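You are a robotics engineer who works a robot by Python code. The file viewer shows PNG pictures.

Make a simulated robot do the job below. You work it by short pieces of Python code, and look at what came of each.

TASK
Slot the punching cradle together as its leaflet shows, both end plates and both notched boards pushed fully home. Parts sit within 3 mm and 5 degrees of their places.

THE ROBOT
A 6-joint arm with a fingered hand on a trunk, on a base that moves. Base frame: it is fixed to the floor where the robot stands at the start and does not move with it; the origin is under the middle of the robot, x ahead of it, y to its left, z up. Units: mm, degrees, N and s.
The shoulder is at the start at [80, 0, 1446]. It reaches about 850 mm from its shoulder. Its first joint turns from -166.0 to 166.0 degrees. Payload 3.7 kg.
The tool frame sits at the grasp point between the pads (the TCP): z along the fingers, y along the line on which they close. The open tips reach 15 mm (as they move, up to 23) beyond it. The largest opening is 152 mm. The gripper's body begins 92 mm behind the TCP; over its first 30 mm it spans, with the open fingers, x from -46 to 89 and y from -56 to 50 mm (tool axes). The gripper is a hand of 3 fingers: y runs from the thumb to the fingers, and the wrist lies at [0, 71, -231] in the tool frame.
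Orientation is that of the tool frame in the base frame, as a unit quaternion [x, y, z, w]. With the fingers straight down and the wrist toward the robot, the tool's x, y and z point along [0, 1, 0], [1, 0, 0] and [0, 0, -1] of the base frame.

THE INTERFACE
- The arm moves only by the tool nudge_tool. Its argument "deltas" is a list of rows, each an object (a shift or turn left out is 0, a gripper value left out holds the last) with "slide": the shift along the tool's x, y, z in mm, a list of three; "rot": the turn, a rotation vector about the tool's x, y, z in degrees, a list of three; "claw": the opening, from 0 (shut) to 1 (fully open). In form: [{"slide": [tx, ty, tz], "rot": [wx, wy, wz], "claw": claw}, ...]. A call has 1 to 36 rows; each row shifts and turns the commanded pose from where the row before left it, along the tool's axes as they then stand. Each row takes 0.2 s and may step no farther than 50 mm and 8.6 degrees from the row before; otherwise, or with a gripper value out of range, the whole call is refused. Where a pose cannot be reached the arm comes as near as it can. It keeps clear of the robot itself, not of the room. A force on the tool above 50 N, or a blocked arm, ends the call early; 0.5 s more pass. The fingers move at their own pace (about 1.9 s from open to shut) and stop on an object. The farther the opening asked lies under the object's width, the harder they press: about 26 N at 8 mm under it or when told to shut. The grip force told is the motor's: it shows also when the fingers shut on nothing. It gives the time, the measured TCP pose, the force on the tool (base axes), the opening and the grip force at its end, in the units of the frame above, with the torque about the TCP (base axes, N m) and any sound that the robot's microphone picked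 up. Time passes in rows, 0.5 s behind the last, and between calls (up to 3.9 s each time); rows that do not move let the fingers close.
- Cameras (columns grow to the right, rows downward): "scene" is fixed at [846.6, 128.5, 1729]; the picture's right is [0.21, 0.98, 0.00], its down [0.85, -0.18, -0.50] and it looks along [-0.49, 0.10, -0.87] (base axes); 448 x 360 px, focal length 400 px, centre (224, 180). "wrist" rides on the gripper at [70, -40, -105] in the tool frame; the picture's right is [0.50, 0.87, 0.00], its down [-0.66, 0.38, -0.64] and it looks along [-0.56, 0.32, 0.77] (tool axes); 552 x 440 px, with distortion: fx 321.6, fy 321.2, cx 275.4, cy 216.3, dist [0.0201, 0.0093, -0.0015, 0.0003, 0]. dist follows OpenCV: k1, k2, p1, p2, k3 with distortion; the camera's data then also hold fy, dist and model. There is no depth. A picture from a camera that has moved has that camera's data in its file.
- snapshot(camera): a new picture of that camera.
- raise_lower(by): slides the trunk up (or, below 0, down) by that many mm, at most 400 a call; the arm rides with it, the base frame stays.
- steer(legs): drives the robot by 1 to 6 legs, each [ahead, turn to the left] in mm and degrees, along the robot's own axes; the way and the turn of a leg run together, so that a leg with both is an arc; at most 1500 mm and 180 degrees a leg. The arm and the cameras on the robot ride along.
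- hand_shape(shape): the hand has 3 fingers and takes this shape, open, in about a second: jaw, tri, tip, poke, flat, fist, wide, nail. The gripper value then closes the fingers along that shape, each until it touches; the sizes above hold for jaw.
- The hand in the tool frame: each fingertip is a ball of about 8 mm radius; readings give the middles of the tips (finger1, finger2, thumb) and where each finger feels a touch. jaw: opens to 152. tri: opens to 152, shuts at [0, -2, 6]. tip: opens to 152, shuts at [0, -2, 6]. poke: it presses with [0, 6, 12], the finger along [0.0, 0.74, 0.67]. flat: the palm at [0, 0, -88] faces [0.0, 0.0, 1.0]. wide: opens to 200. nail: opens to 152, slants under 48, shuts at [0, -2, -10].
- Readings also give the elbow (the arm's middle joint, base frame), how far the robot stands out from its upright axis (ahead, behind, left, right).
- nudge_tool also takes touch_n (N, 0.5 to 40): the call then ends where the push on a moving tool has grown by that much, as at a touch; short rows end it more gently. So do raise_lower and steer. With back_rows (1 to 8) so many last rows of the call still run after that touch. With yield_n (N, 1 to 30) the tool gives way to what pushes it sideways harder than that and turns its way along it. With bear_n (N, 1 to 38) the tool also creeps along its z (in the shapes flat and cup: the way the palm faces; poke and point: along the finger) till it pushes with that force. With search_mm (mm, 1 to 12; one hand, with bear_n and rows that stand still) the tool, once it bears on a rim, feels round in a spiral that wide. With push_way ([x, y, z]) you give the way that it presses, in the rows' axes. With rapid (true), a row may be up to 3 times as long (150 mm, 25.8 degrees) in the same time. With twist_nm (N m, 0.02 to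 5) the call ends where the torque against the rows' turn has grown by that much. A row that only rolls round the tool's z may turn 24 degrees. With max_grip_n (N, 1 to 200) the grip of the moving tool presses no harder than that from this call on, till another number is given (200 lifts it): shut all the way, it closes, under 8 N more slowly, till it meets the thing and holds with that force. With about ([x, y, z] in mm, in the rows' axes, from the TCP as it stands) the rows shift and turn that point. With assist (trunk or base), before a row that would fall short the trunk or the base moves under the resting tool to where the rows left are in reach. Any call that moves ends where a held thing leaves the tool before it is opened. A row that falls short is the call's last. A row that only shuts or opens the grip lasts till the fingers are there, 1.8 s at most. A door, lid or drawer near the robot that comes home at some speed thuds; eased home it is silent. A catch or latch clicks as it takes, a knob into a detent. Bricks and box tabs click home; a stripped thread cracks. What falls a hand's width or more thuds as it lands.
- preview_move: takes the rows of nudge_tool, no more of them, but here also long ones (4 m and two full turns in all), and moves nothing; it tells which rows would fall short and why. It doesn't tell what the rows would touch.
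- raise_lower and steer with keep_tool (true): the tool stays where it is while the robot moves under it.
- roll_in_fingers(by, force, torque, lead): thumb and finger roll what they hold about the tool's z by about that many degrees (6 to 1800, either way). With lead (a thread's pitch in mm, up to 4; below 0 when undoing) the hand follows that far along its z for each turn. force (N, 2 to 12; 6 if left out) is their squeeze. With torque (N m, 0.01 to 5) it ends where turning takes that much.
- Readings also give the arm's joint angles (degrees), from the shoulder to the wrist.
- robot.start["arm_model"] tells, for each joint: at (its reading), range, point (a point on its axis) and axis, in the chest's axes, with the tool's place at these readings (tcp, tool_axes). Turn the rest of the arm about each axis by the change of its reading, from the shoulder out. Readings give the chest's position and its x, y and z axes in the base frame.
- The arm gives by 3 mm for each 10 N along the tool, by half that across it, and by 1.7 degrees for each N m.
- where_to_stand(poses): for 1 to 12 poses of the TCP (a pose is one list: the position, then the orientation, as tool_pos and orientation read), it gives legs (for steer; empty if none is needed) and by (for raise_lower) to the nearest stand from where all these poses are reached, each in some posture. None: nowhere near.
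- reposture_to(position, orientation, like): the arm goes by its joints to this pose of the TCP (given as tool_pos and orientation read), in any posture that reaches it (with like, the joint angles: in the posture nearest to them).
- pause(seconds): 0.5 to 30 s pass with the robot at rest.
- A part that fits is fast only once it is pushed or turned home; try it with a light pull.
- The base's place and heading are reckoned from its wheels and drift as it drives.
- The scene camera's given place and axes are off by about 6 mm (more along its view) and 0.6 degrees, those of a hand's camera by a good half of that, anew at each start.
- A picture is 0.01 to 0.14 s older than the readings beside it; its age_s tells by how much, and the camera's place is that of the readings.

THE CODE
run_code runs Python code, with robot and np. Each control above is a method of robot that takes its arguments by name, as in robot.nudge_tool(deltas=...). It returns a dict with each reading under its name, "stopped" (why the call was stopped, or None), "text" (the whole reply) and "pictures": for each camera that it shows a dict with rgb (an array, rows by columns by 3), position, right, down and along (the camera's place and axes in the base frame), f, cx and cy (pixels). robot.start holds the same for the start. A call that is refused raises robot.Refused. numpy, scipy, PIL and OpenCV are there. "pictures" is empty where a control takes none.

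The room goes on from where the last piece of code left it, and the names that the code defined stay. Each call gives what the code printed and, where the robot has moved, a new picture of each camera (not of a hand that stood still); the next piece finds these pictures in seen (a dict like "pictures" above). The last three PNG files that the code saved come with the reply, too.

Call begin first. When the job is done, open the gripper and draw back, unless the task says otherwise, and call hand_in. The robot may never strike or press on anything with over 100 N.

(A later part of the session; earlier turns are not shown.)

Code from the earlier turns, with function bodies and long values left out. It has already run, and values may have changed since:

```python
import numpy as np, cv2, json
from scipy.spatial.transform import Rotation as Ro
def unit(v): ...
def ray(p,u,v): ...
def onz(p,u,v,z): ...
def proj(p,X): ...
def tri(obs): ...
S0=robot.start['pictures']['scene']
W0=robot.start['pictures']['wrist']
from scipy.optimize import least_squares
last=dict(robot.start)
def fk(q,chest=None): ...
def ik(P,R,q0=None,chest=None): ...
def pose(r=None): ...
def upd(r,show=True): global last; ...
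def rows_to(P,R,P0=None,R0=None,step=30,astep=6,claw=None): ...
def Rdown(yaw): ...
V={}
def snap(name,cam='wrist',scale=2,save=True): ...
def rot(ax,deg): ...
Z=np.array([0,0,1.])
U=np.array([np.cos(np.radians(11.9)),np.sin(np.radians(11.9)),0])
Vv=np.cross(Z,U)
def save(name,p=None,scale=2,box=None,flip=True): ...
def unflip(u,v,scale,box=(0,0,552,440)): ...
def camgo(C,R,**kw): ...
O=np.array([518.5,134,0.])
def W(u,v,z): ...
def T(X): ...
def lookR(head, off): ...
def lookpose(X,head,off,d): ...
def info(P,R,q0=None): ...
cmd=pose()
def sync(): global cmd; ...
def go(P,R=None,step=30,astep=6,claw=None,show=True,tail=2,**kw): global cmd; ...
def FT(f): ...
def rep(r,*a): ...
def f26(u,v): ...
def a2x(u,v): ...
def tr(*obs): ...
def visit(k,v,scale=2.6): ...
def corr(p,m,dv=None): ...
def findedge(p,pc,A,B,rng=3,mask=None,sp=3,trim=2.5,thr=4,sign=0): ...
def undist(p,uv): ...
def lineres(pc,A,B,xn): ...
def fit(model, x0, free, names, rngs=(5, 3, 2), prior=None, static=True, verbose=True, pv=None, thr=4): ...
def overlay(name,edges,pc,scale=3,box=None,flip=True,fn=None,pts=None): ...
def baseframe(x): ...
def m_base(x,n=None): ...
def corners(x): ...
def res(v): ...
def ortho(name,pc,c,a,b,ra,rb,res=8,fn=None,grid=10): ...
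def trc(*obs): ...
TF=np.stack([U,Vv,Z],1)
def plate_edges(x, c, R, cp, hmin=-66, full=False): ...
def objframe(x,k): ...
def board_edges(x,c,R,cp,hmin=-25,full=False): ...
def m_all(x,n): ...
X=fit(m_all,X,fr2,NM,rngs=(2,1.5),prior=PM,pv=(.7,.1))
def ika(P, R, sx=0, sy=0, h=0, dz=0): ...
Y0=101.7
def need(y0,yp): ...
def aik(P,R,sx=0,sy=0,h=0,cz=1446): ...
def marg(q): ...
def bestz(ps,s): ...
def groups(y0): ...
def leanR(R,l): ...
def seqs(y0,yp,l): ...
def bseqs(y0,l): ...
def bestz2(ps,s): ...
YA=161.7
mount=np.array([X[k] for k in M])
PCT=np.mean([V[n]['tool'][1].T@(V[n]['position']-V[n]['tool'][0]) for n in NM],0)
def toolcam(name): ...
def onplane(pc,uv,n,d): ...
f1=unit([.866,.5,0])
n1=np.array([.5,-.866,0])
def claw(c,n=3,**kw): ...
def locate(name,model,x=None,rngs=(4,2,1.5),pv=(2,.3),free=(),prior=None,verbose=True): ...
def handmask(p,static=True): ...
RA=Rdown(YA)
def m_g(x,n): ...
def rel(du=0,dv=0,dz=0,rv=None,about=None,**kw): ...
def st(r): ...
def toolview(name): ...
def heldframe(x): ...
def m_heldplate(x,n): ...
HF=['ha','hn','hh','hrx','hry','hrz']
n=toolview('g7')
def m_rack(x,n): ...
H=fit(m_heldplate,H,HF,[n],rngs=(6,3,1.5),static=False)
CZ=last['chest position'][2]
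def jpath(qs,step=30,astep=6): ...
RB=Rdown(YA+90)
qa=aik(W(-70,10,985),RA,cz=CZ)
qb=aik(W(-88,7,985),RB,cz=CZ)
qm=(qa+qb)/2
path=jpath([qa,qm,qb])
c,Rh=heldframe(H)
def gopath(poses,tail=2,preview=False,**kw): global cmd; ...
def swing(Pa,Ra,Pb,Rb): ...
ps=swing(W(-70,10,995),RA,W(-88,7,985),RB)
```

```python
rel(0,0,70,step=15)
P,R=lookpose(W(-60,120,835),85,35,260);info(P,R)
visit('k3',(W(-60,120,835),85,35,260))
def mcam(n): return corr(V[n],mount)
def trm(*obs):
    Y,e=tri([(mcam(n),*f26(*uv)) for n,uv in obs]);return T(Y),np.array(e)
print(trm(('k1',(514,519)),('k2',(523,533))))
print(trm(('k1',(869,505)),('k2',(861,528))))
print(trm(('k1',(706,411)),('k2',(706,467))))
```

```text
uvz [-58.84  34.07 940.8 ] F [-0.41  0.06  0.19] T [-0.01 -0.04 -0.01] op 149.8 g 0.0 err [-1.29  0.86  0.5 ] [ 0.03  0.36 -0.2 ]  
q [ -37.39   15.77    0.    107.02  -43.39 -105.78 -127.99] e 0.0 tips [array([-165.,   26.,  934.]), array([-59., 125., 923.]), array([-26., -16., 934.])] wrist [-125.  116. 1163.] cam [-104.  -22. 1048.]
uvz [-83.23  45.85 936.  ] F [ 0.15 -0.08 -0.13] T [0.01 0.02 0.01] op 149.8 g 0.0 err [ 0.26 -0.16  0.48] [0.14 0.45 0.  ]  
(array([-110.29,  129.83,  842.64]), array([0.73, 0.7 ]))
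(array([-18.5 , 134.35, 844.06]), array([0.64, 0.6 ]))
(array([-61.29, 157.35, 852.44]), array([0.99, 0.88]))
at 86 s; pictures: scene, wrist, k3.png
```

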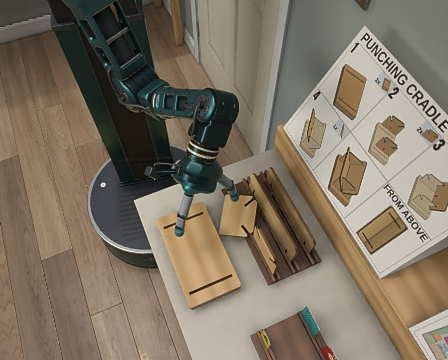

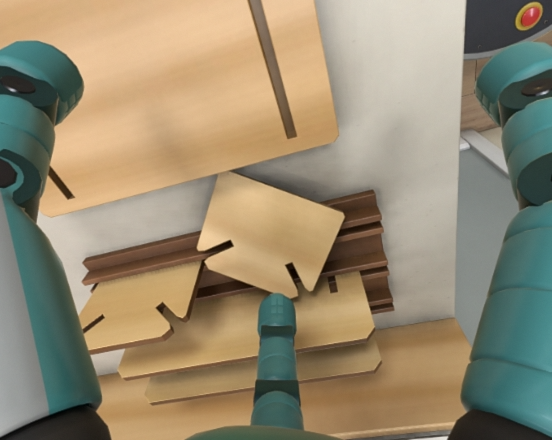

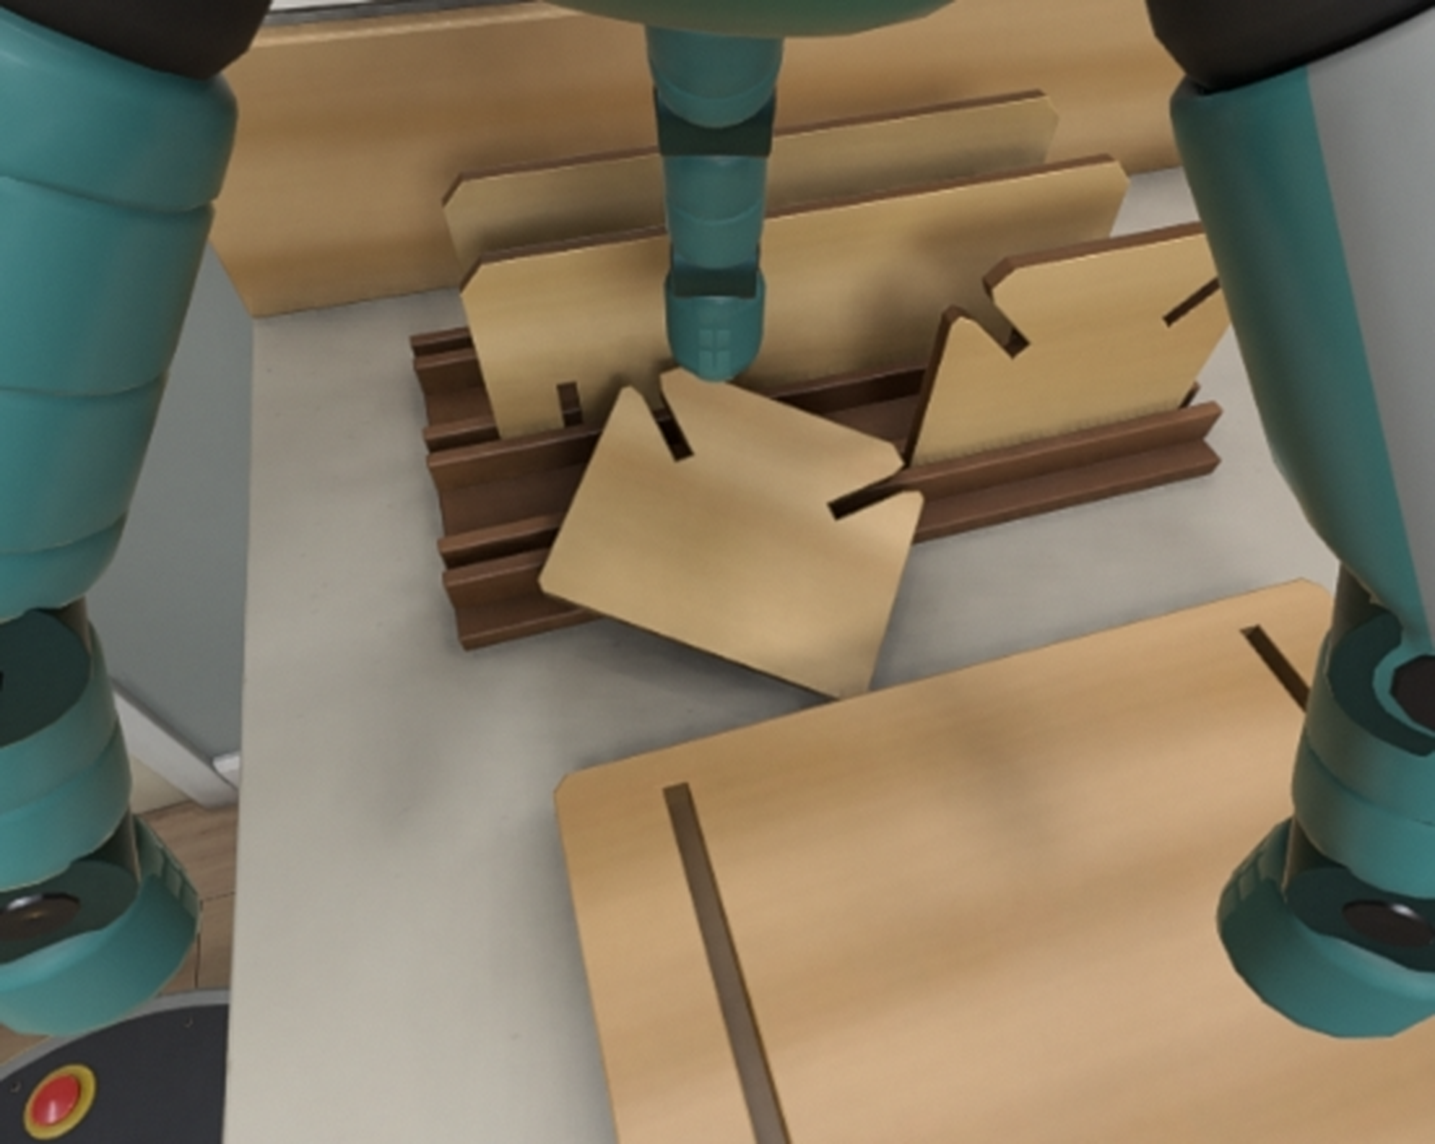

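```python
X.update(fu=-25,fv=168,fz=853.5)
Rf=TF.T@rot(U,18.5)@rot(Z,-35.5)@TF@Ro.from_rotvec([-np.pi/2,0,0]).as_matrix()
def fallframe(x): return W(x['fu'],x['fv'],x['fz']),TF@Ro.from_rotvec(np.radians([x['frx'],x['fry'],x['frz']])).as_matrix()@Rf
X.update(frx=0,fry=0,frz=0)
def m_k(x,n):
    cp=V[n]['position'];e=plate_edges(x,*fallframe(x),cp,hmin=-80,full=True)
    return m_base(x,n)+plate_edges(x,*objframe(x,'p2'),cp)[:-1]+[a for a in e if a[2]!='topback']
# initial pose from three picked points
def res(v):
    y=dict(X);y.update(zip(['fu','fv','fz','frx','fry','frz'],v));c,R=fallframe(y)
    return np.concatenate([T(c+R@np.array(l))-np.array(t) for l,t in [([-50,-2.8,-85.5],[-110.3,129.8,842.6]),([22.1,-2.8,-27.7],[-18.5,134.35,844.06]),([-26.4,-2.8,-32.1],[-61.3,157.35,852.44])]])
s=least_squares(res,[-25,168,853,0,0,0]);print(s.x,s.fun);X.update(zip(['fu','fv','fz','frx','fry','frz'],s.x))
Xk=fit(m_k,X,['fu','fv','fz','frx','fry','frz','ph'],['k1','k3','k2'],rngs=(5,2,1.5),pv=(.8,.15))
for n in ('k1','k2','k3'): print(np.array([Xk[f'{n}_{i}'] for i in range(6)]))
overlay('k3',m_k(Xk,'k3'),fit.cam(Xk,'k3'),scale=2)
c,R=fallframe(Xk);print(TF.T@R)
for nm,l in dict(BL=[-51,0,-86.5],BR=[51,0,-86.5],L=[-51,0,-15],R=[51,0,-15],TL=[-35,0,0],TR=[35,0,0]).items(): print(nm,T(c+R@np.array(l)))
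pc=fit.cam(Xk,'k3');print('table end',T(onz(pc,*f26(225,1100),820.5)),T(onz(pc,*f26(255,318),820.5)))
pc=fit.cam(X,'b2');print('table edge',T(onz(pc,*f26(200,820),820.5)),T(onz(pc,*f26(1250,831),820.5)))
pc=fit.cam(X,'b3');print('tray',T(onz(pc,*f26(1015,267),820.5)),T(onz(pc,*f26(792,127),820.5)))
print('chair',onz(W0,428,263,0),onz(W0,366,300,0),'cabinet',onz(W0,128,290,0),onz(W0,75,280,0),'white',onz(W0,323,311,0))
print('leg',T(onz(V['a1'],323,8,0)),'base rim',onz(S0,87,205,250),onz(S0,207,175,250),onz(S0,150,252,250))
```

```text
[-20.51 168.68 853.47   1.33   0.1    0.03] [-0.56 -0.28 -0.1  -0.1   0.09  0.03  0.66  0.19  0.07]
{'fu': '-22.01±0.07', 'fv': '166.39±0.10', 'fz': '854.31±0.13', 'frx': '0.65±0.13', 'fry': '-0.72±0.10', 'frz': '0.72±0.08', 'ph': '84.68±0.08'}
mad {'k1': 0.26, 'k3': 0.2, 'k2': 0.21}
[-1.07 -0.57 -0.66 -0.25 -0.19  0.21]
[ 1.06  0.44  1.31 -0.34 -0.32  0.42]
[ 1.36  1.73  1.34 -0.77 -0.07  0.32]
[[ 0.82  0.01  0.57]
 [-0.54  0.33  0.78]
 [-0.18 -0.94  0.27]]
BL [-113.1   126.69  839.78]
BR [-29.13  71.78 821.4 ]
L [-72.51 182.2  859.38]
R [ 11.46 127.29 841.  ]
TL [-50.83 185.23 860.61]
TR [  6.8  147.55 848.  ]
table end [-201.79   24.29  820.5 ] [-199.85  306.05  820.5 ]
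table edge [-164.92  -86.28  820.5 ] [174.67 -87.07 820.5 ]
tray [213.22  41.88 820.5 ] [212.08 178.36 820.5 ]
chair [1700.81 -574.08    0.  ] [1640.68 -947.91    0.  ] cabinet [  522.81 -1490.04     0.  ] [  278.23 -1536.21     0.  ] white [ 1501.94 -1145.85     0.  ]
leg [-154.65  -44.37    0.  ] base rim [  17.72 -272.32  250.  ] [-20.88 237.25 250.  ] [272.74 -42.39 250.  ]
at 86 s; pictures: k3o.png
```

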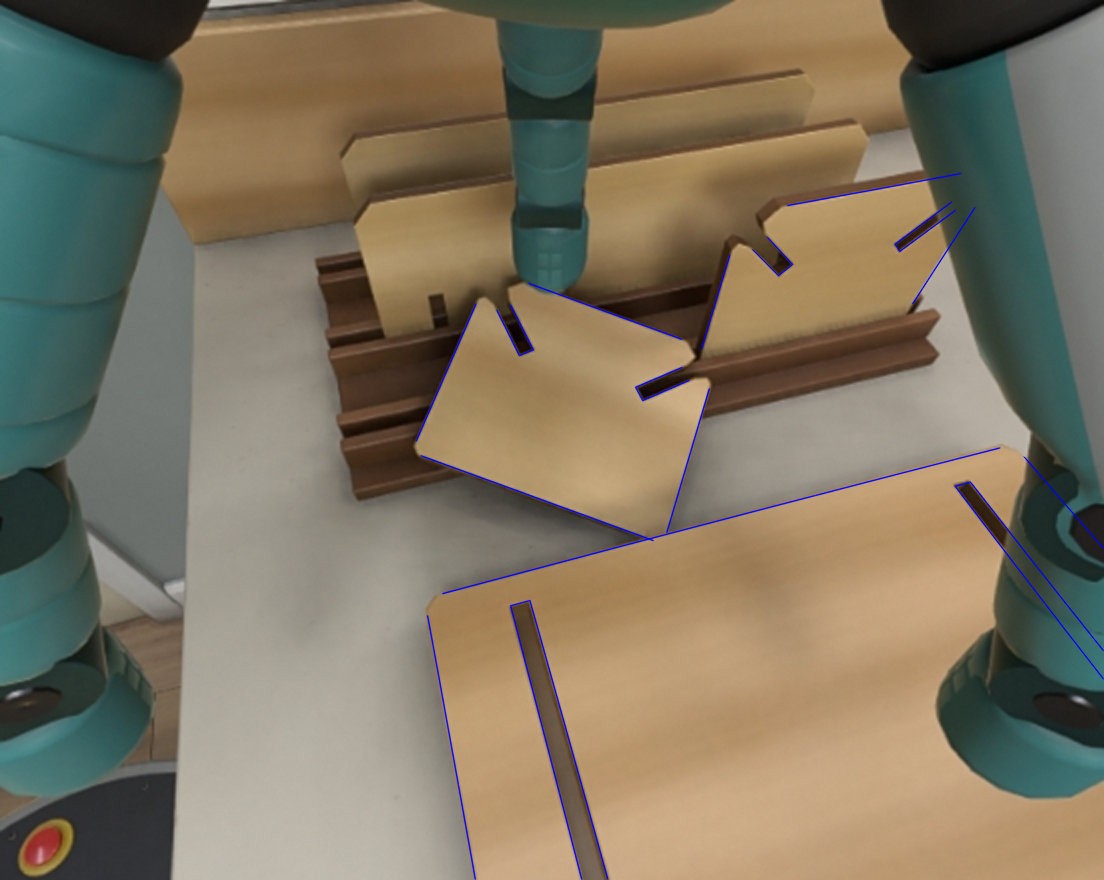

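```python
X['ph']=84.7
for k in ('fu','fv','fz','frx','fry','frz'): X[k]=Xk[k]
YS=Y0-180
def allneed():
    g={}
    g['p2']=[(W(65,146,898),Rdown(YS)),(W(65,146,960),Rdown(YS)),(W(81,7,895),Rdown(Y0+90)),(W(81,7,950),Rdown(Y0+90))]
    g['p1']=[(W(-70,146,898),Rdown(YS)),(W(-70,146,960),Rdown(YS)),(W(-88,7,895),Rdown(Y0+90)),(W(-88,7,950),Rdown(Y0+90))]
    g['two']=[(W(-60,110,850),Rdown(187)),(W(0,-45,860),Rdown(132)),(W(0,-45,920),Rdown(132))]
    for l in (0,15):
        b=bseqs(YS,l);g[f'b+{l}']=b['d2+'];g[f'b-{l}']=b['d1-']
    return g
for u,v in [(-480,-220),(-460,-260),(-440,-280),(-400,-310),(-360,-350),(-300,-380)]:
    p=W(u,v,0);c=W(0,100,0)-p;s=(p[0],p[1],np.degrees(np.arctan2(c[1],c[0])))
    print((u,v),np.round(s),'leg %.0f corner %.0f'%(np.hypot(u+155,v+44),np.hypot(u+201,v+86)),{k:'%.0f@%d'%bestz(ps,s) for k,ps in allneed().items()})
```

```text
(-480, -220) [  94. -180.   46.] leg 370 corner 310 {'p2': '11@1320', 'p1': '24@1440', 'two': '19@1440', 'b+0': '9@1320', 'b-0': '9@1410', 'b+15': '15@1380', 'b-15': '18@1410'}
(-460, -260) [ 122. -215.   50.] leg 374 corner 312 {'p2': '14@1290', 'p1': '26@1410', 'two': '16@1440', 'b+0': '6@1290', 'b-0': '12@1230', 'b+15': '14@1350', 'b-15': '21@1350'}
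(-440, -280) [ 146. -231.   53.] leg 370 corner 308 {'p2': '15@1290', 'p1': '24@1410', 'two': '13@1440', 'b+0': '6@1290', 'b-0': '13@1230', 'b+15': '14@1350', 'b-15': '23@1350'}
(-400, -310) [ 191. -252.   58.] leg 362 corner 300 {'p2': '18@1320', 'p1': '24@1440', 'two': '12@1470', 'b+0': '7@1290', 'b-0': '16@1350', 'b+15': '13@1350', 'b-15': '26@1320'}
(-360, -350) [ 238. -283.   63.] leg 368 corner 308 {'p2': '18@1320', 'p1': '22@1440', 'two': '8@1470', 'b+0': '4@1260', 'b-0': '20@1290', 'b+15': '12@1320', 'b-15': '24@1320'}
(-300, -380) [ 303. -300.   70.] leg 366 corner 310 {'p2': '19@1350', 'p1': '20@1470', 'two': '3@1470', 'b+0': '4@1290', 'b-0': '18@1350', 'b+15': '12@1320', 'b-15': '21@1350'}
at 86 s; pictures: none, as the robot has not moved
```

```python
go(W(-90,-30,1020),Rdown(150))
r=upd(robot.steer(legs=[[0,-61],[241,0]]));print(r['robot x, y, heading'])
if not r['stopped']:
    r=upd(robot.steer(legs=[[0,110]]));print(r['robot x, y, heading'],r['chest position'],r['chest axes'])
sync();print(T(cmd[0]))
```

```text
uvz [ -90.67  -28.72 1019.9 ] F [-0.12 -0.05  0.3 ] T [ 0.02 -0.01 -0.01] op 149.8 g 0.0 err [ 0.67 -1.28  0.1 ] [ 0.29  0.22 -0.1 ]  
pos [389.4, -569.6, 1018.8] q [0.026, 1.0, 0.002, -0.001] F [-0.1, -0.7, -0.5] T [0.05, 0.03, 0.0] open 149.8 grip 0.0 J [-22.4, 18.4, 0.0, 126.7, -33.7, -113.7, -150.2] stopped None {}
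[111.6, -215.1, -63.1]
pos [334.0, 169.8, 1019.2] q [0.814, -0.581, 0.0, -0.002] F [-0.2, 0.0, -0.1] T [-0.03, 0.03, -0.02] open 149.8 grip 0.0 J [-22.4, 18.3, 0.0, 126.7, -33.7, -113.6, -150.2] stopped None {}
[113.2, -218.3, 48.9] [111.5, -217.1, 1369.5] [[0.6585, 0.7526, 0.0], [-0.7526, 0.6585, -0.0001], [-0.0001, 0.0001, 1.0]]
[-173.15   73.08 1019.2 ]
at 97 s; pictures: scene, wrist
```

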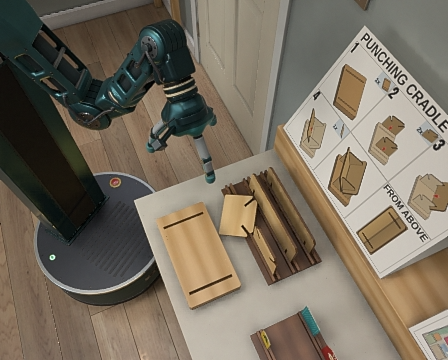

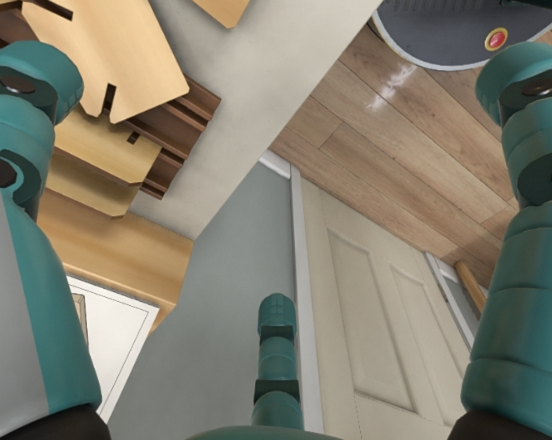

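```python
pc=toolcam('h2')
for uv in [(330,167),(400,207)]:
    p=onplane(pc,uv,n1,10);print('shut f1',p@f1,p[2])
pc=toolcam('g1')
for uv in [(368,151),(455,189)]:
    p=onplane(pc,uv,n1,10);print('r21 f1',p@f1,p[2])
pc=toolcam('c2')
for uv in [(533,88),(562,178)]:
    p=onplane(pc,uv,n1,10);print('open f1',p@f1,p[2])
def fingerpts(r):
    d=np.array([np.interp(r,[5.6,21,84],[25,38,80]),np.interp(r,[5.6,21,84],[-9,-12,-19])])
    m=np.array([np.interp(r,[5.6,21,84],[41,53,70]),np.interp(r,[5.6,21,84],[-38,-42,-51])])
    ch=[np.array([r,6.]),d,m,np.array([40,-95.])];o=[]
    for i,(a,b) in enumerate(zip(ch[:-1],ch[1:])):
        for t in np.linspace(0,1,5,endpoint=False): o.append((*(a+(b-a)*t),(8.5+2*t) if i==0 else 11.5))
    return o
def handsph(r=(84,84,84)):
    if np.isscalar(r): r=(r,r,r)
    S=[]
    for nm,d,ri in zip(('f1','f2','th'),([.866,.5],[-.866,.5],[0,-1]),r):
        S+=[(d[0]*a,d[1]*a,z,rad,nm) for a,z,rad in fingerpts(ri)]
    S+=[(0,0,-125,52,'palm'),(0,25,-170,45,'neck'),(0,50,-205,45,'neck'),(0,71,-231,55,'wrist'),(74,-43,-112,20,'cam')]
    S+=[(40*np.cos(a),40*np.sin(a),-103,13,'palm') for a in np.arange(0,6.28,.52)]
    return S
BOX={'table':(-201,900,-87,310,790,820.5),'base':(-118,112,-55,68.5,820,842.5),'ledge':(-138,133,128,265,820,825),
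'r1':(-138,133,138,155,820,841),'r2':(-138,133,187,205,820,841),'r3':(-138,133,237,255,820,841),
'd1':(-113,108,193,199,824,902.5),'d2':(-113,108,243,249,824,902.5),'p2':(14,116,143,149,824,912.5),'shelf':(-201,900,305,520,820,930),
'tray':(212,500,41,180,820,900),'leaf1':(-200,230,305,520,930,960),'leaf2':(-200,230,322,520,960,1020),'leaf3':(-200,230,355,520,1020,1100),'leaf4':(-200,230,400,520,1100,1200)}
def clear(P,R,r=84,skip=(),n=3,pr=True):
    S=handsph(r);C=T(P+np.array([s[:3] for s in S],float)@R.T);rad=np.array([s[3] for s in S]);o=[]
    for k,b in BOX.items():
        if k in skip: continue
        lo=np.array(b[::2]);hi=np.array(b[1::2]);d=np.linalg.norm(np.maximum(0,np.maximum(lo-C,C-hi)),axis=1)-rad
        i=d.argmin();o.append((round(float(d[i]),1),k,S[i][4]))
    o.sort()
    if pr: print('clear',o[:n])
    return o[0][0]
def stand():
    A=np.array(last['chest axes']);c=last['chest position'];return c[0],c[1],np.degrees(np.arctan2(A[0,1],A[0,0]))
def qk(P,R,cz=None): return aik(P,R,*stand(),cz or last['chest position'][2])
def chk(P,R,r=84,**kw):
    q=qk(P,R);print('q',None if q is None else q.round(),'m %.0f'%marg(q),end=' ');return clear(P,R,r,**kw)
vs={'e1':(W(0,80,850),102,35,300),'e2':(W(20,70,850),125,30,290),'e3':(W(0,70,850),140,38,290)}
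for k,v in vs.items(): chk(*lookpose(*v))
```

```text
shut f1 25.62040195684747 -10.607913490542288
shut f1 39.87276402324853 -40.423570628413366
r21 f1 38.28236851284232 -11.506585371827668
r21 f1 51.93743338956375 -41.44756911754695
open f1 79.53900849242268 -17.420740244180777
open f1 67.73020277350516 -49.067748623910084
q [   1.   28.    0.   98.  -41. -104. -135.] m 11 clear [(92.1, 'p2', 'f2'), (120.0, 'base', 'f2'), (138.9, 'd1', 'f2')]
q [   3.   31.    0.   90.  -33.  -88. -152.] m 20 clear [(82.1, 'p2', 'f2'), (112.4, 'base', 'f2'), (119.9, 'tray', 'th')]
q [  10.   30.    0.   92.  -13.  -83. -165.] m 7 clear [(91.8, 'p2', 'f2'), (93.4, 'tray', 'th'), (111.0, 'base', 'f2')]
at 97 s; pictures: none, as the robot has not moved
```

```python
go(cmd[0]+TF@np.array([80,-40,20]),Rdown(175),show=False)
for k,v in vs.items():
    P,R=lookpose(*v);go(P,R,tail=4);snap(k,save=False)
def m_k(x,n):
    cp=V[n]['position'];e=plate_edges(x,*fallframe(x),cp,hmin=-80,full=True)
    return m_base(x,n)+plate_edges(x,*objframe(x,'p2'),cp)+[a for a in e if a[2]!='topback']+board_edges(x,*objframe(x,'d1'),cp)+board_edges(x,*objframe(x,'d2'),cp)
overlay('e1',m_k(X,'e1'),mcam('e1'),scale=2.0.__int__())
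overlay('e3',m_k(X,'e3'),mcam('e3'),scale=2)
```

```text
uvz [-29.25  22.21 972.4 ] F [ 0.13  0.28 -0.04] T [-0.02  0.02  0.01] op 149.8 g 0.0 err [ 28.93 -42.91  11.87] [ -0.11   0.38 -12.26]  
uvz [ 19.51  45.56 972.6 ] F [-0.08 -0.07 -0.19] T [0.01 0.02 0.  ] op 149.8 g 0.0 err [ 32.86 -52.65  11.27] [  0.1    0.33 -12.09]  
uvz [ 29.07  42.42 959.6 ] F [0.   0.19 0.09] T [0.01 0.02 0.  ] op 149.8 g 0.1 err [ 33.15 -52.53  11.33] [ -0.07   0.67 -12.11]
at 103 s; pictures: scene, wrist, e1o.png, e3o.png
```

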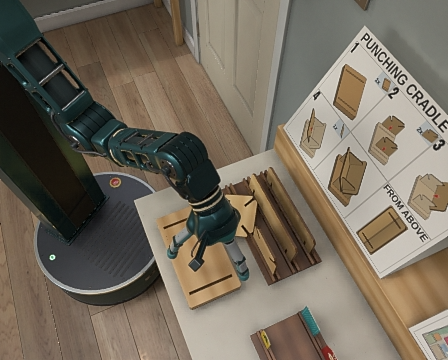

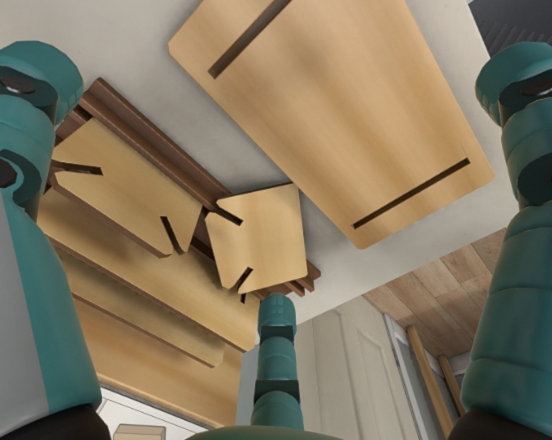

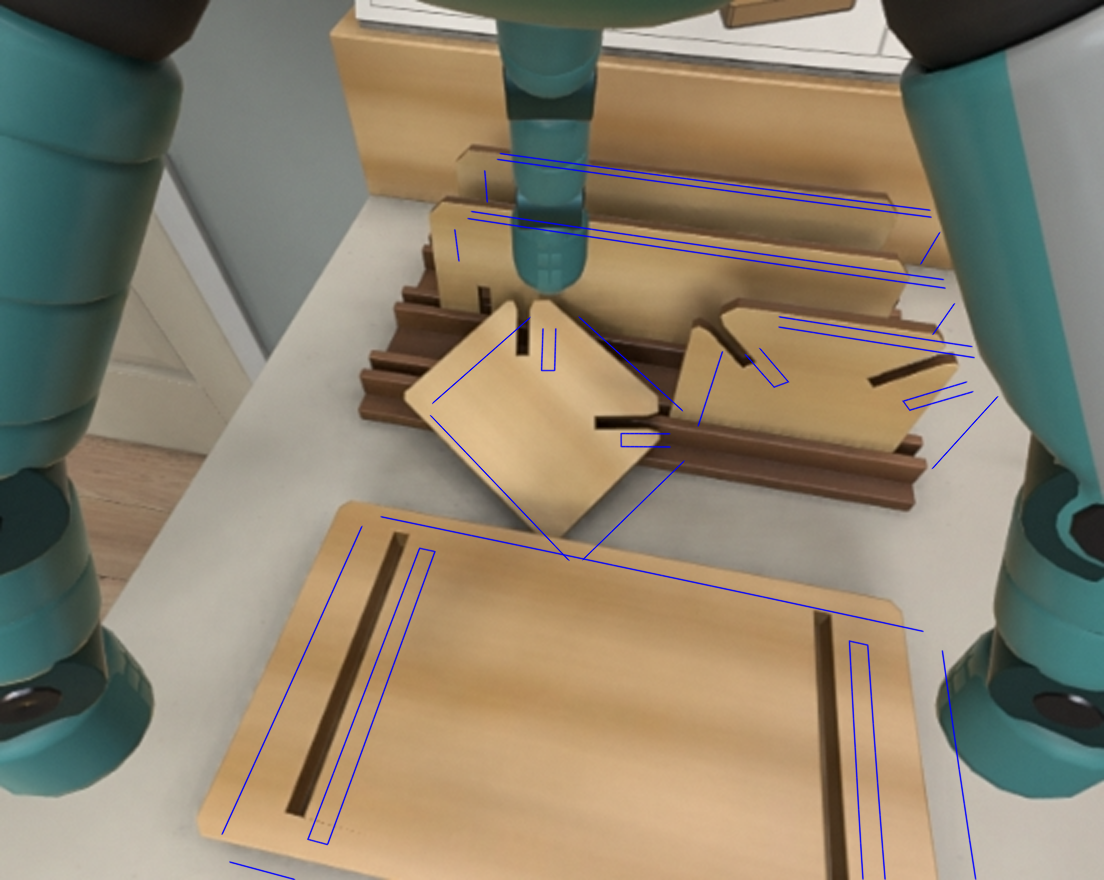

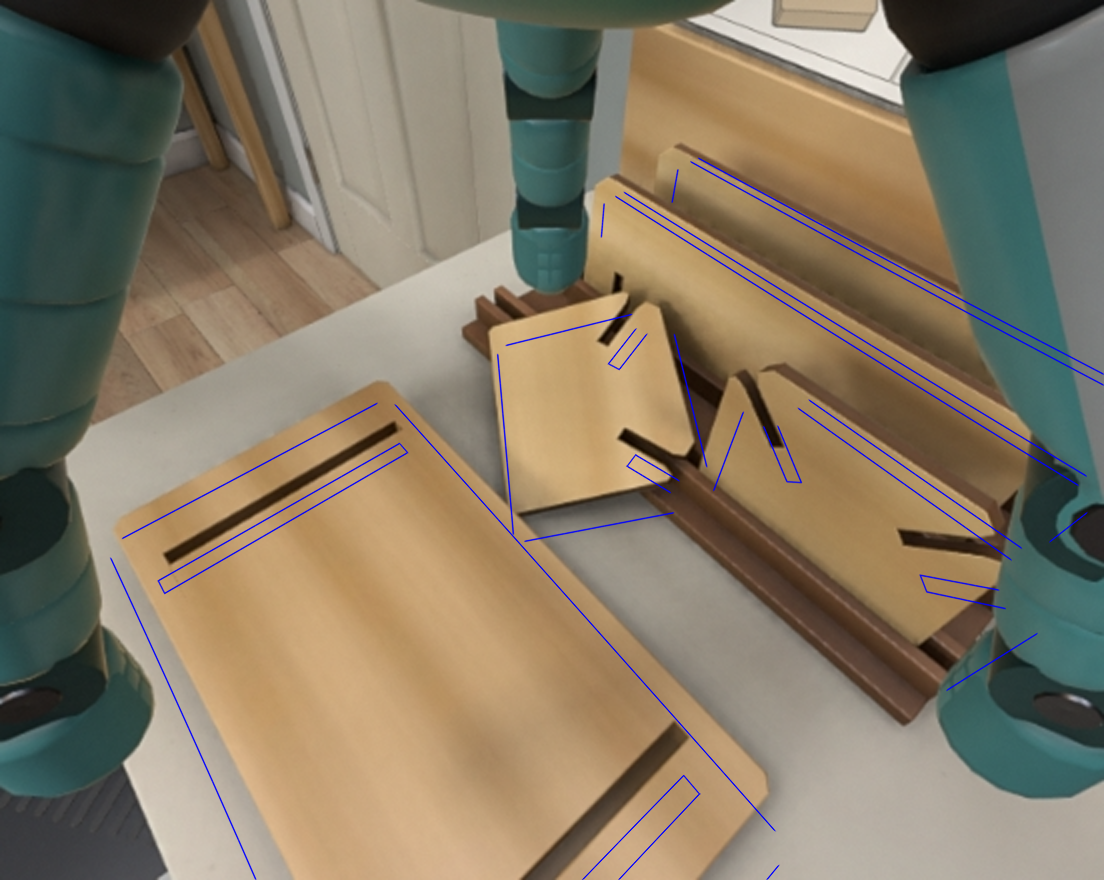

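```python
sync()
class Halt(Exception): pass
def go(P,R=None,step=30,astep=6,claw=None,show=True,tail=2,ok=False,**kw):
    global cmd
    P=np.array(P,float)
    if R is None: R=cmd[1]
    rows=rows_to(P,R,cmd[0],cmd[1],step=step,astep=astep,claw=claw)+[{} if claw is None else {'claw':claw}]*tail
    cmd=(P,R)
    for i in range(0,len(rows),36):
        r=upd(robot.nudge_tool(deltas=rows[i:i+36],**kw),False)
        if r['stopped']: sync();break
    p,rr=pose();ea=np.degrees(Ro.from_matrix(R@rr.T).as_rotvec())@TF
    bad=bool(r['stopped']) or np.linalg.norm(P-p)>9 or np.linalg.norm(ea)>2.5
    if show or bad: rep(r,'err',T(P)-T(p),ea)
    if bad and not ok:
        print(r['text']);sync();raise Halt()
    return r
def shiftfit(names,d0,model):
    # fit one rigid shift (du,dv,dz,yaw) of the readings' frame against the model
    x=dict(X)
    for n in names:
        for i in range(6): x[f'{n}_{i}']=0.
        x[f'{n}_0'],x[f'{n}_1'],x[f'{n}_2']=d0
    x=fit(model,x,[],names,rngs=(8,4,2,1.5),pv=(30,2))
    for n in names: print(n,np.array([x[f'{n}_{i}'] for i in range(6)]))
    return x
pc=mcam('e1');a=T(onz(pc,*unflip(401,534,2),842.5));b=T(onz(pc,*unflip(822,613,2),842.5));print(a,b)
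d0=-(U*((a[0]+b[0])/2-X['bu'])+Vv*((a[1]+b[1])/2-X['bv']-51.2));print(d0)
def m_r(x,n):
    cp=V[n]['position'];e=plate_edges(x,*fallframe(x),cp,hmin=-80,full=True)
    return m_base(x,n)+[a for a in plate_edges(x,*objframe(x,'p2'),cp)+e if a[2]!='topback']
xs=shiftfit(['e1','e2','e3'],d0,m_r)
overlay('e1',m_k(X,'e1'),fit.cam(xs,'e1'),scale=2)
```

```text
[-100.4    62.82  842.5 ] [ 68.77  66.5  842.5 ]
[13.82 -3.99 -0.  ]
{}
mad {'e1': 0.17, 'e2': 0.22, 'e3': 0.25}
e1 [10.24 -2.94  0.39 -0.36 -0.28 -1.09]
e2 [10.1  -5.12 -0.89 -0.24 -0.11 -1.07]
e3 [12.36 -5.88  0.32 -0.16 -0.12 -1.08]
at 103 s; pictures: e1o.png
```

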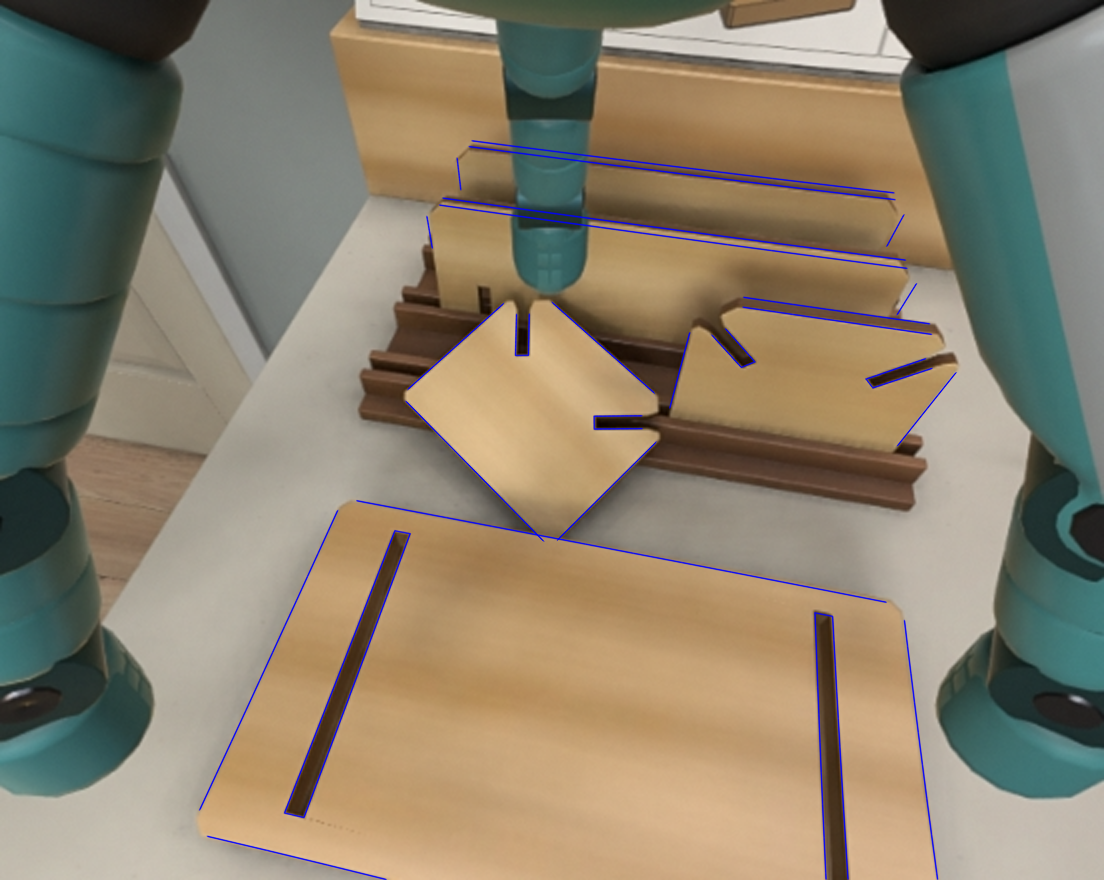

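```python
def reframe(xs,names):
    global O,U,Vv,TF,Y0,YS
    th=np.mean([xs[f'{n}_5'] for n in names]);Q=rot(Z,-th)
    Os=[]
    for n in names:
        c=mcam(n)['position'];d=np.array([xs[f'{n}_{i}'] for i in range(3)]);Os.append(c+Q@(O-c-d))
    O=np.mean(Os,0);O[2]=0;U=Q@U;Vv=np.cross(Z,U);TF=np.stack([U,Vv,Z],1)
    Y0=np.degrees(np.arctan2(U[1],U[0]))+90+X['ba'];YS=Y0-180
    print('O',O,'U',Y0-90)
reframe(xs,['e1','e2','e3'])
def m_e(x,n):
    cp=V[n]['position'];E=m_r(x,n)
    for k in ('d1','d2'): E+=[a for a in board_edges(x,*objframe(x,k),cp)]
    return E+[a for a in plate_edges(x,*objframe(x,'p2'),cp) if a[2]=='topback']
for n in ('e1','e2','e3'):
    for i in range(6): X[f'{n}_{i}']=0.
X=fit(m_e,X,['fu','fv','fz','frx','fry','frz']+['p2'+a for a in ('u','v','z','rx','rz')]+[k+a for k in ('d1','d2') for a in ('u','v','rz')],['e1','e2','e3'],rngs=(3,2,1.5),pv=(1,.2))
for n in ('e1','e2','e3'): print(n,np.array([X[f'{n}_{i}'] for i in range(6)]))
overlay('e2',m_e(X,'e2'),fit.cam(X,'e2'),scale=2)
```

```text
O [507.36 137.63   0.  ] U 12.749815001870374
{'fu': '-20.93±0.09', 'fv': '166.51±0.12', 'fz': '854.95±0.22', 'frx': '1.01±0.19', 'fry': '-0.20±0.13', 'frz': '0.64±0.09', 'p2u': '66.79±0.07', 'p2v': '146.02±0.17', 'p2z': '912.36±0.17', 'p2rx': '-0.17±0.16', 'p2rz': '-0.19±0.07', 'd1u': '-3.07±0.16', 'd1v': '196.08±0.15', 'd1rz': '-0.22±0.08', 'd2u': '-2.18±0.21', 'd2v': '246.42±0.22', 'd2rz': '-0.22±0.09'}
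mad {'e1': 0.11, 'e2': 0.11, 'e3': 0.11}
e1 [ 1.16 -1.22 -0.01  0.04 -0.01 -0.29]
e2 [-0.5  -2.37 -0.9   0.11  0.   -0.37]
e3 [ 1.56 -2.46  0.37  0.14 -0.03 -0.41]
at 103 s; pictures: e2o.png
```

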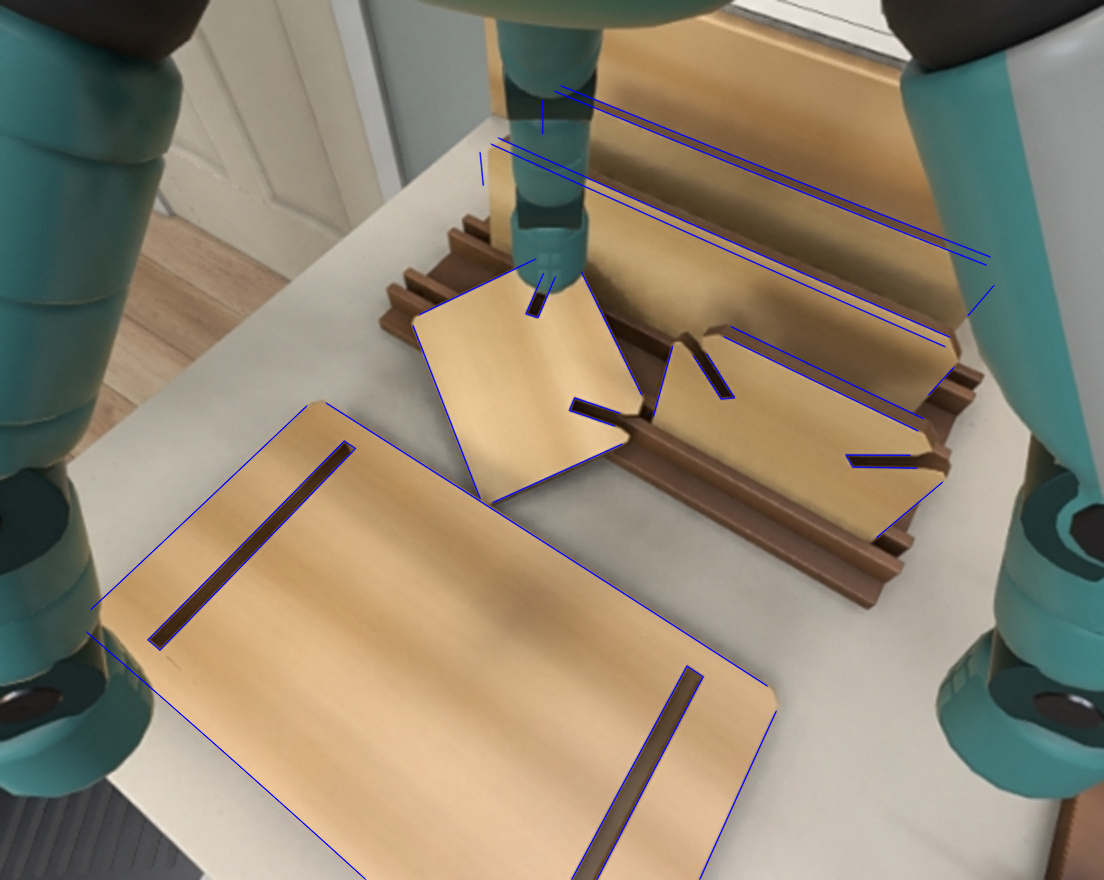

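```python
reframe(X,['e1','e2','e3'])
for n in ('e1','e2','e3'):
    for i in range(6): X[f'{n}_{i}']=0.
X=fit(m_r,X,[],['e1','e2','e3'],rngs=(3,1.5),pv=(1,.2))
for n in ('e1','e2','e3'): print(n,np.array([X[f'{n}_{i}'] for i in range(6)]))
for n in ('e1','e2','e3'):
    cp=V[n]['position'];overlay(n,sum([board_edges(X,*objframe(X,k),cp) for k in ('d1','d2')],[]),fit.cam(X,n),scale=4,box=(50,250,350,420))
```

```text
O [506.54 139.3    0.  ] U 13.108009772287247
{}
mad {'e1': 0.1, 'e2': 0.1, 'e3': 0.11}
e1 [ 0.61  0.38 -0.06  0.06 -0.02  0.06]
e2 [-1.43 -0.14 -0.84  0.07 -0.02 -0.01]
e3 [ 0.72 -0.22  0.33  0.15 -0.02 -0.05]
at 103 s; pictures: e1o.png, e2o.png, e3o.png
```

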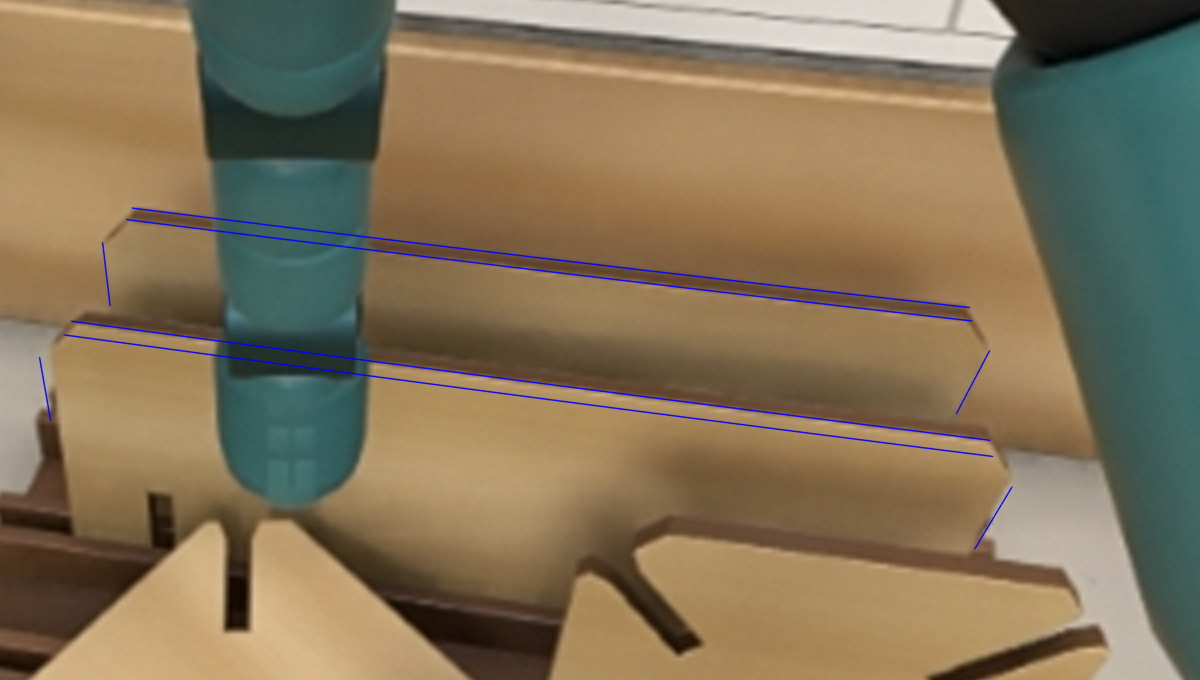

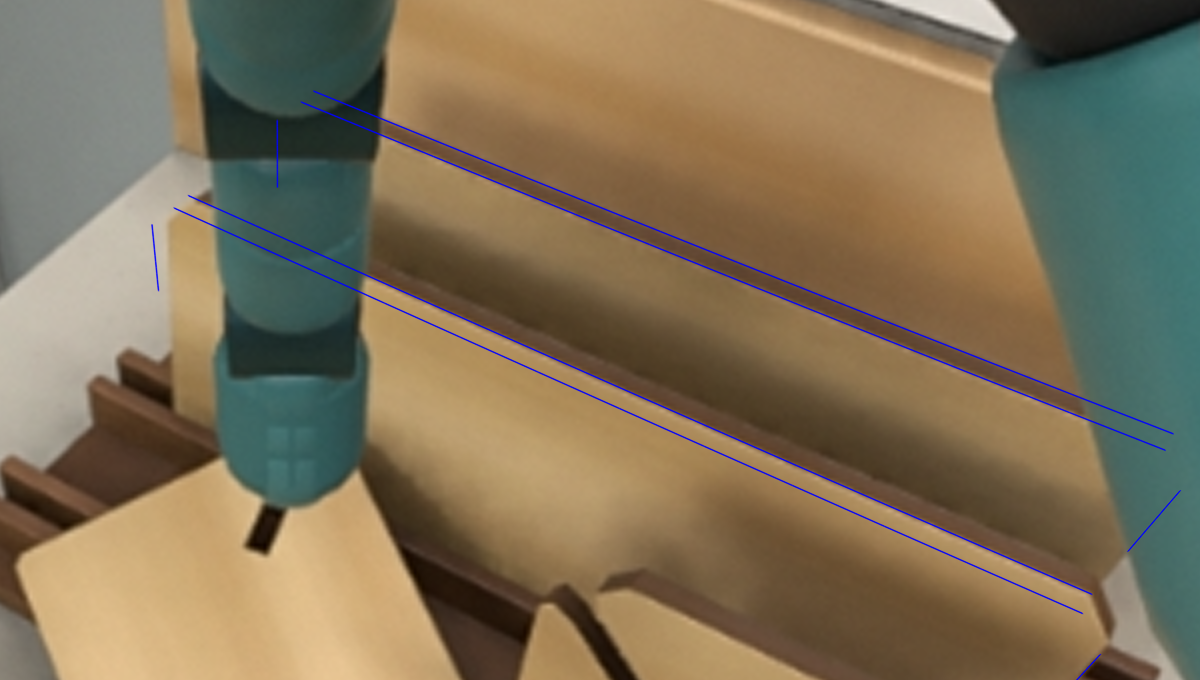

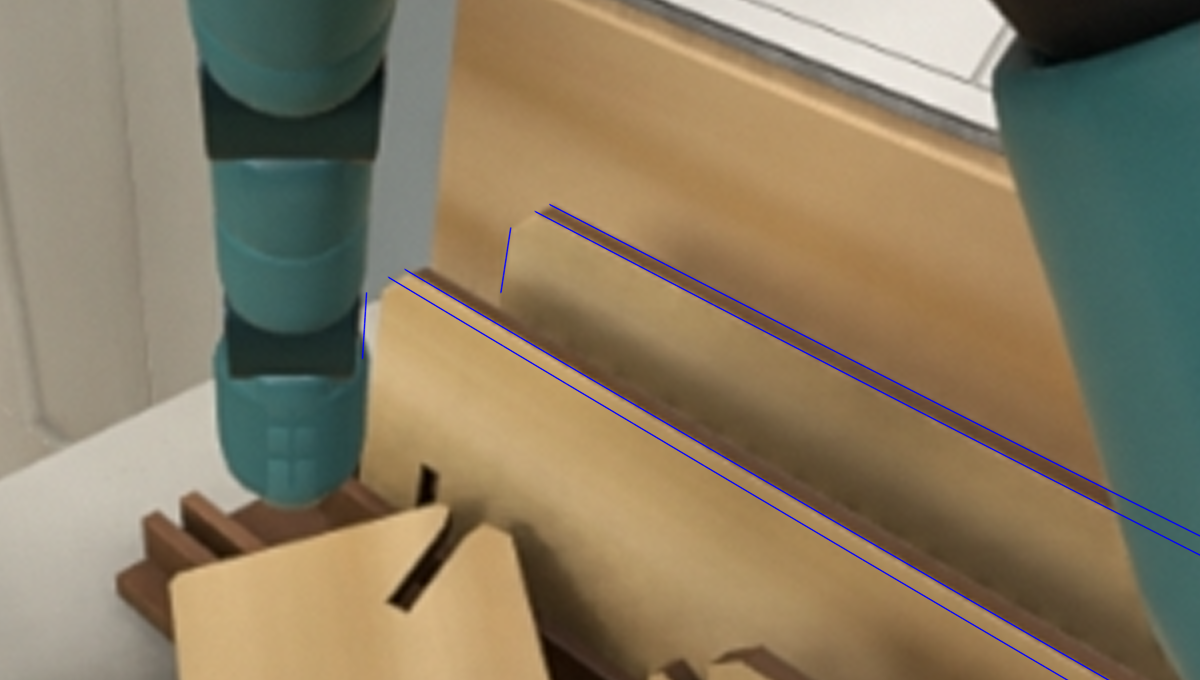

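```python
X.update(d1v=201.5,d1rx=-4);BOX['d1']=(-113,108,194,204,824,902.5)
print(last['joint angles'])
P=W(0,20,1040);R=Rdown(190);chk(P,R);go(P,R)
r=upd(robot.raise_lower(by=-50));sync()
upd(robot.hand_shape(shape='jaw'),False);claw(.17)
def swing(Pb,Rb,q6=-85,up=8):
    qa=qk(*cmd);qb=qk(Pb,Rb)
    qm=(qa+qb)/2;qm[4]=0;qm[5]=q6;qm[1]+=up
    return [fk(q)[:2] for q in jpath([qa,qm,qb],astep=7)][:-1]+[(Pb,Rb)]
def chkpath(ps,r=84,**kw):
    print('min margin',min(marg(qk(*p)) for p in ps),'min clear',min(clear(*p,r,pr=False,**kw) for p in ps),'n',len(ps))
RS=Rdown(YS)
ps=swing(W(66,140,975),RS);chkpath(ps,21);chk(*ps[-1],21);chk(W(66.8,150,898),RS,21)
```

```text
[3.6, 27.5, 0.0, 93.7, -10.1, -80.7, -169.7]
q [   0.   31.    0.  108.  -24. -104. -155.] m 11 clear [(132.0, 'p2', 'f2'), (156.1, 'd1', 'f2'), (178.7, 'tray', 'th')]
uvz [   0.22   20.61 1040.9 ] F [-0.14  0.25  0.15] T [-0.01  0.    0.  ] op 149.8 g 0.0 err [-0.22 -0.61 -0.9 ] [ 0.04 -0.25  0.18]  
pos [502.2, 159.6, 990.0] q [0.765, -0.644, -0.001, 0.002] F [1.3, 0.1, 0.9] T [0.02, 0.02, 0.02] open 149.8 grip 0.0 J [0.2, 31.6, 0.0, 107.4, -24.4, -104.7, -155.1] stopped None {}
0.17 op 25.2 g 0.1 [[18.2, 10.4, 6.5], [-18.8, 9.6, 5.7], [0.0, -20.7, 5.8]] r [20.96 21.11 20.7 ] F [ 0.08 -0.02  0.12] None {}
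min margin 11.176139454536667 min clear 49.3 n 42
q [  5.  52.   0.  61.  33. -90. 128.] m 18 clear [(49.3, 'p2', 'th'), (65.7, 'd1', 'th'), (95.1, 'd2', 'th')]
q [  4.  51.   0.  47.  34. -76. 120.] m 11 clear [(-5.1, 'p2', 'f2'), (-1.9, 'd1', 'th'), (41.1, 'd2', 'th')]
at 110 s; pictures: scene, wrist
```

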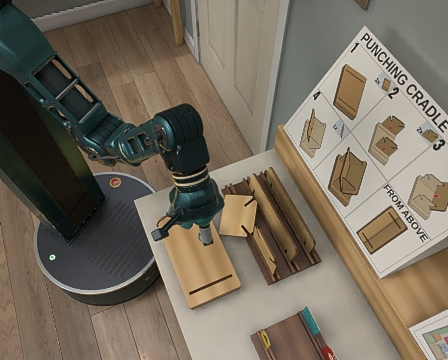

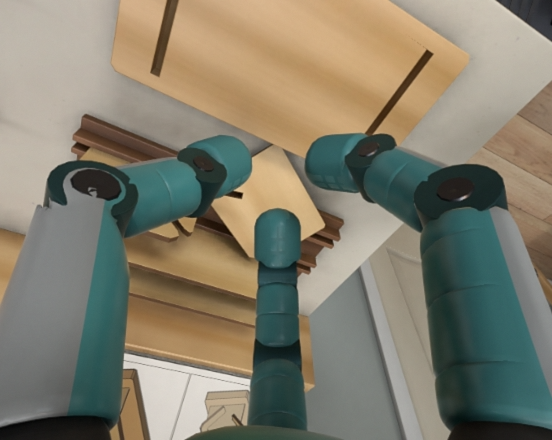

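```python
def gopath(poses,tail=2,ok=False,**kw):
    global cmd
    for i in range(0,len(poses),14):
        rows=[];c=cmd
        for P,R in poses[i:i+14]:
            rows+=rows_to(P,R,c[0],c[1],step=45,astep=8.4);c=(P,R)
        rows+=[{}]*tail;cmd=c
        r=upd(robot.nudge_tool(deltas=rows,**kw),False);e=np.linalg.norm(c[0]-pose()[0])
        rep(r,r['joint angles'],'e %.1f'%e)
        if r['stopped'] or e>12: print(r['text']);sync();raise Halt()
    return r
gopath(ps)
chk(W(66.8,142.5,898),RS,21)
go(W(66.8,142.5,940),RS,tail=4)
snap('g8',save=False)
def m_g2(x,n):
    cp=V[n]['position'];e=plate_edges(x,*fallframe(x),cp,hmin=-80,full=True)
    return m_base(x,n)+plate_edges(x,*objframe(x,'p2'),cp,hmin=-35)+[a for a in e if a[2]!='topback']
x,pc,Pt,Rt=locate('g8',m_g2,rngs=(5,3,1.5))
overlay('g8',m_g2(x,'g8'),pc,scale=2)
```

```text
uvz [ 123.01  199.09 1125.4 ] F [0.3 0.3 0.2] T [-0.   -0.01 -0.01] op 25.2 g 0.0 [1.7, 43.4, 0.0, 92.4, -7.9, -91.6, -60.3] e 1.1  
uvz [ 213.67  168.35 1134.2 ] F [0.29 0.29 0.02] T [-0.06  0.02  0.  ] op 25.2 g 0.0 [3.3, 50.1, 0.0, 77.2, 11.6, -86.9, 33.7] e 1.3  
uvz [ 63.57 139.09 975.9 ] F [-0.49 -0.46 -0.21] T [-0.01 -0.01  0.  ] op 25.2 g 0.1 [4.7, 51.4, 0.0, 62.0, 33.6, -90.0, 128.2] e 2.8  
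q [  4.  49.   0.  50.  34. -78. 120.] m 12 clear [(2.4, 'p2', 'f2'), (3.9, 'd1', 'th'), (42.8, 'r1', 'f2')]
uvz [ 66.97 142.6  941.9 ] F [-0.1   0.   -0.11] T [ 0.01 -0.01  0.02] op 25.2 g 0.0 err [-0.17 -0.1  -1.9 ] [-0.24 -0.09 -0.1 ]  
{}
mad {'g8': 0.3}
true tool [ 65.94 139.75 937.59] read [ 66.97 142.6  941.9 ] rot diff [ 0.18  0.82 -0.3 ]
at 121 s; pictures: scene, wrist, g8o.png
```

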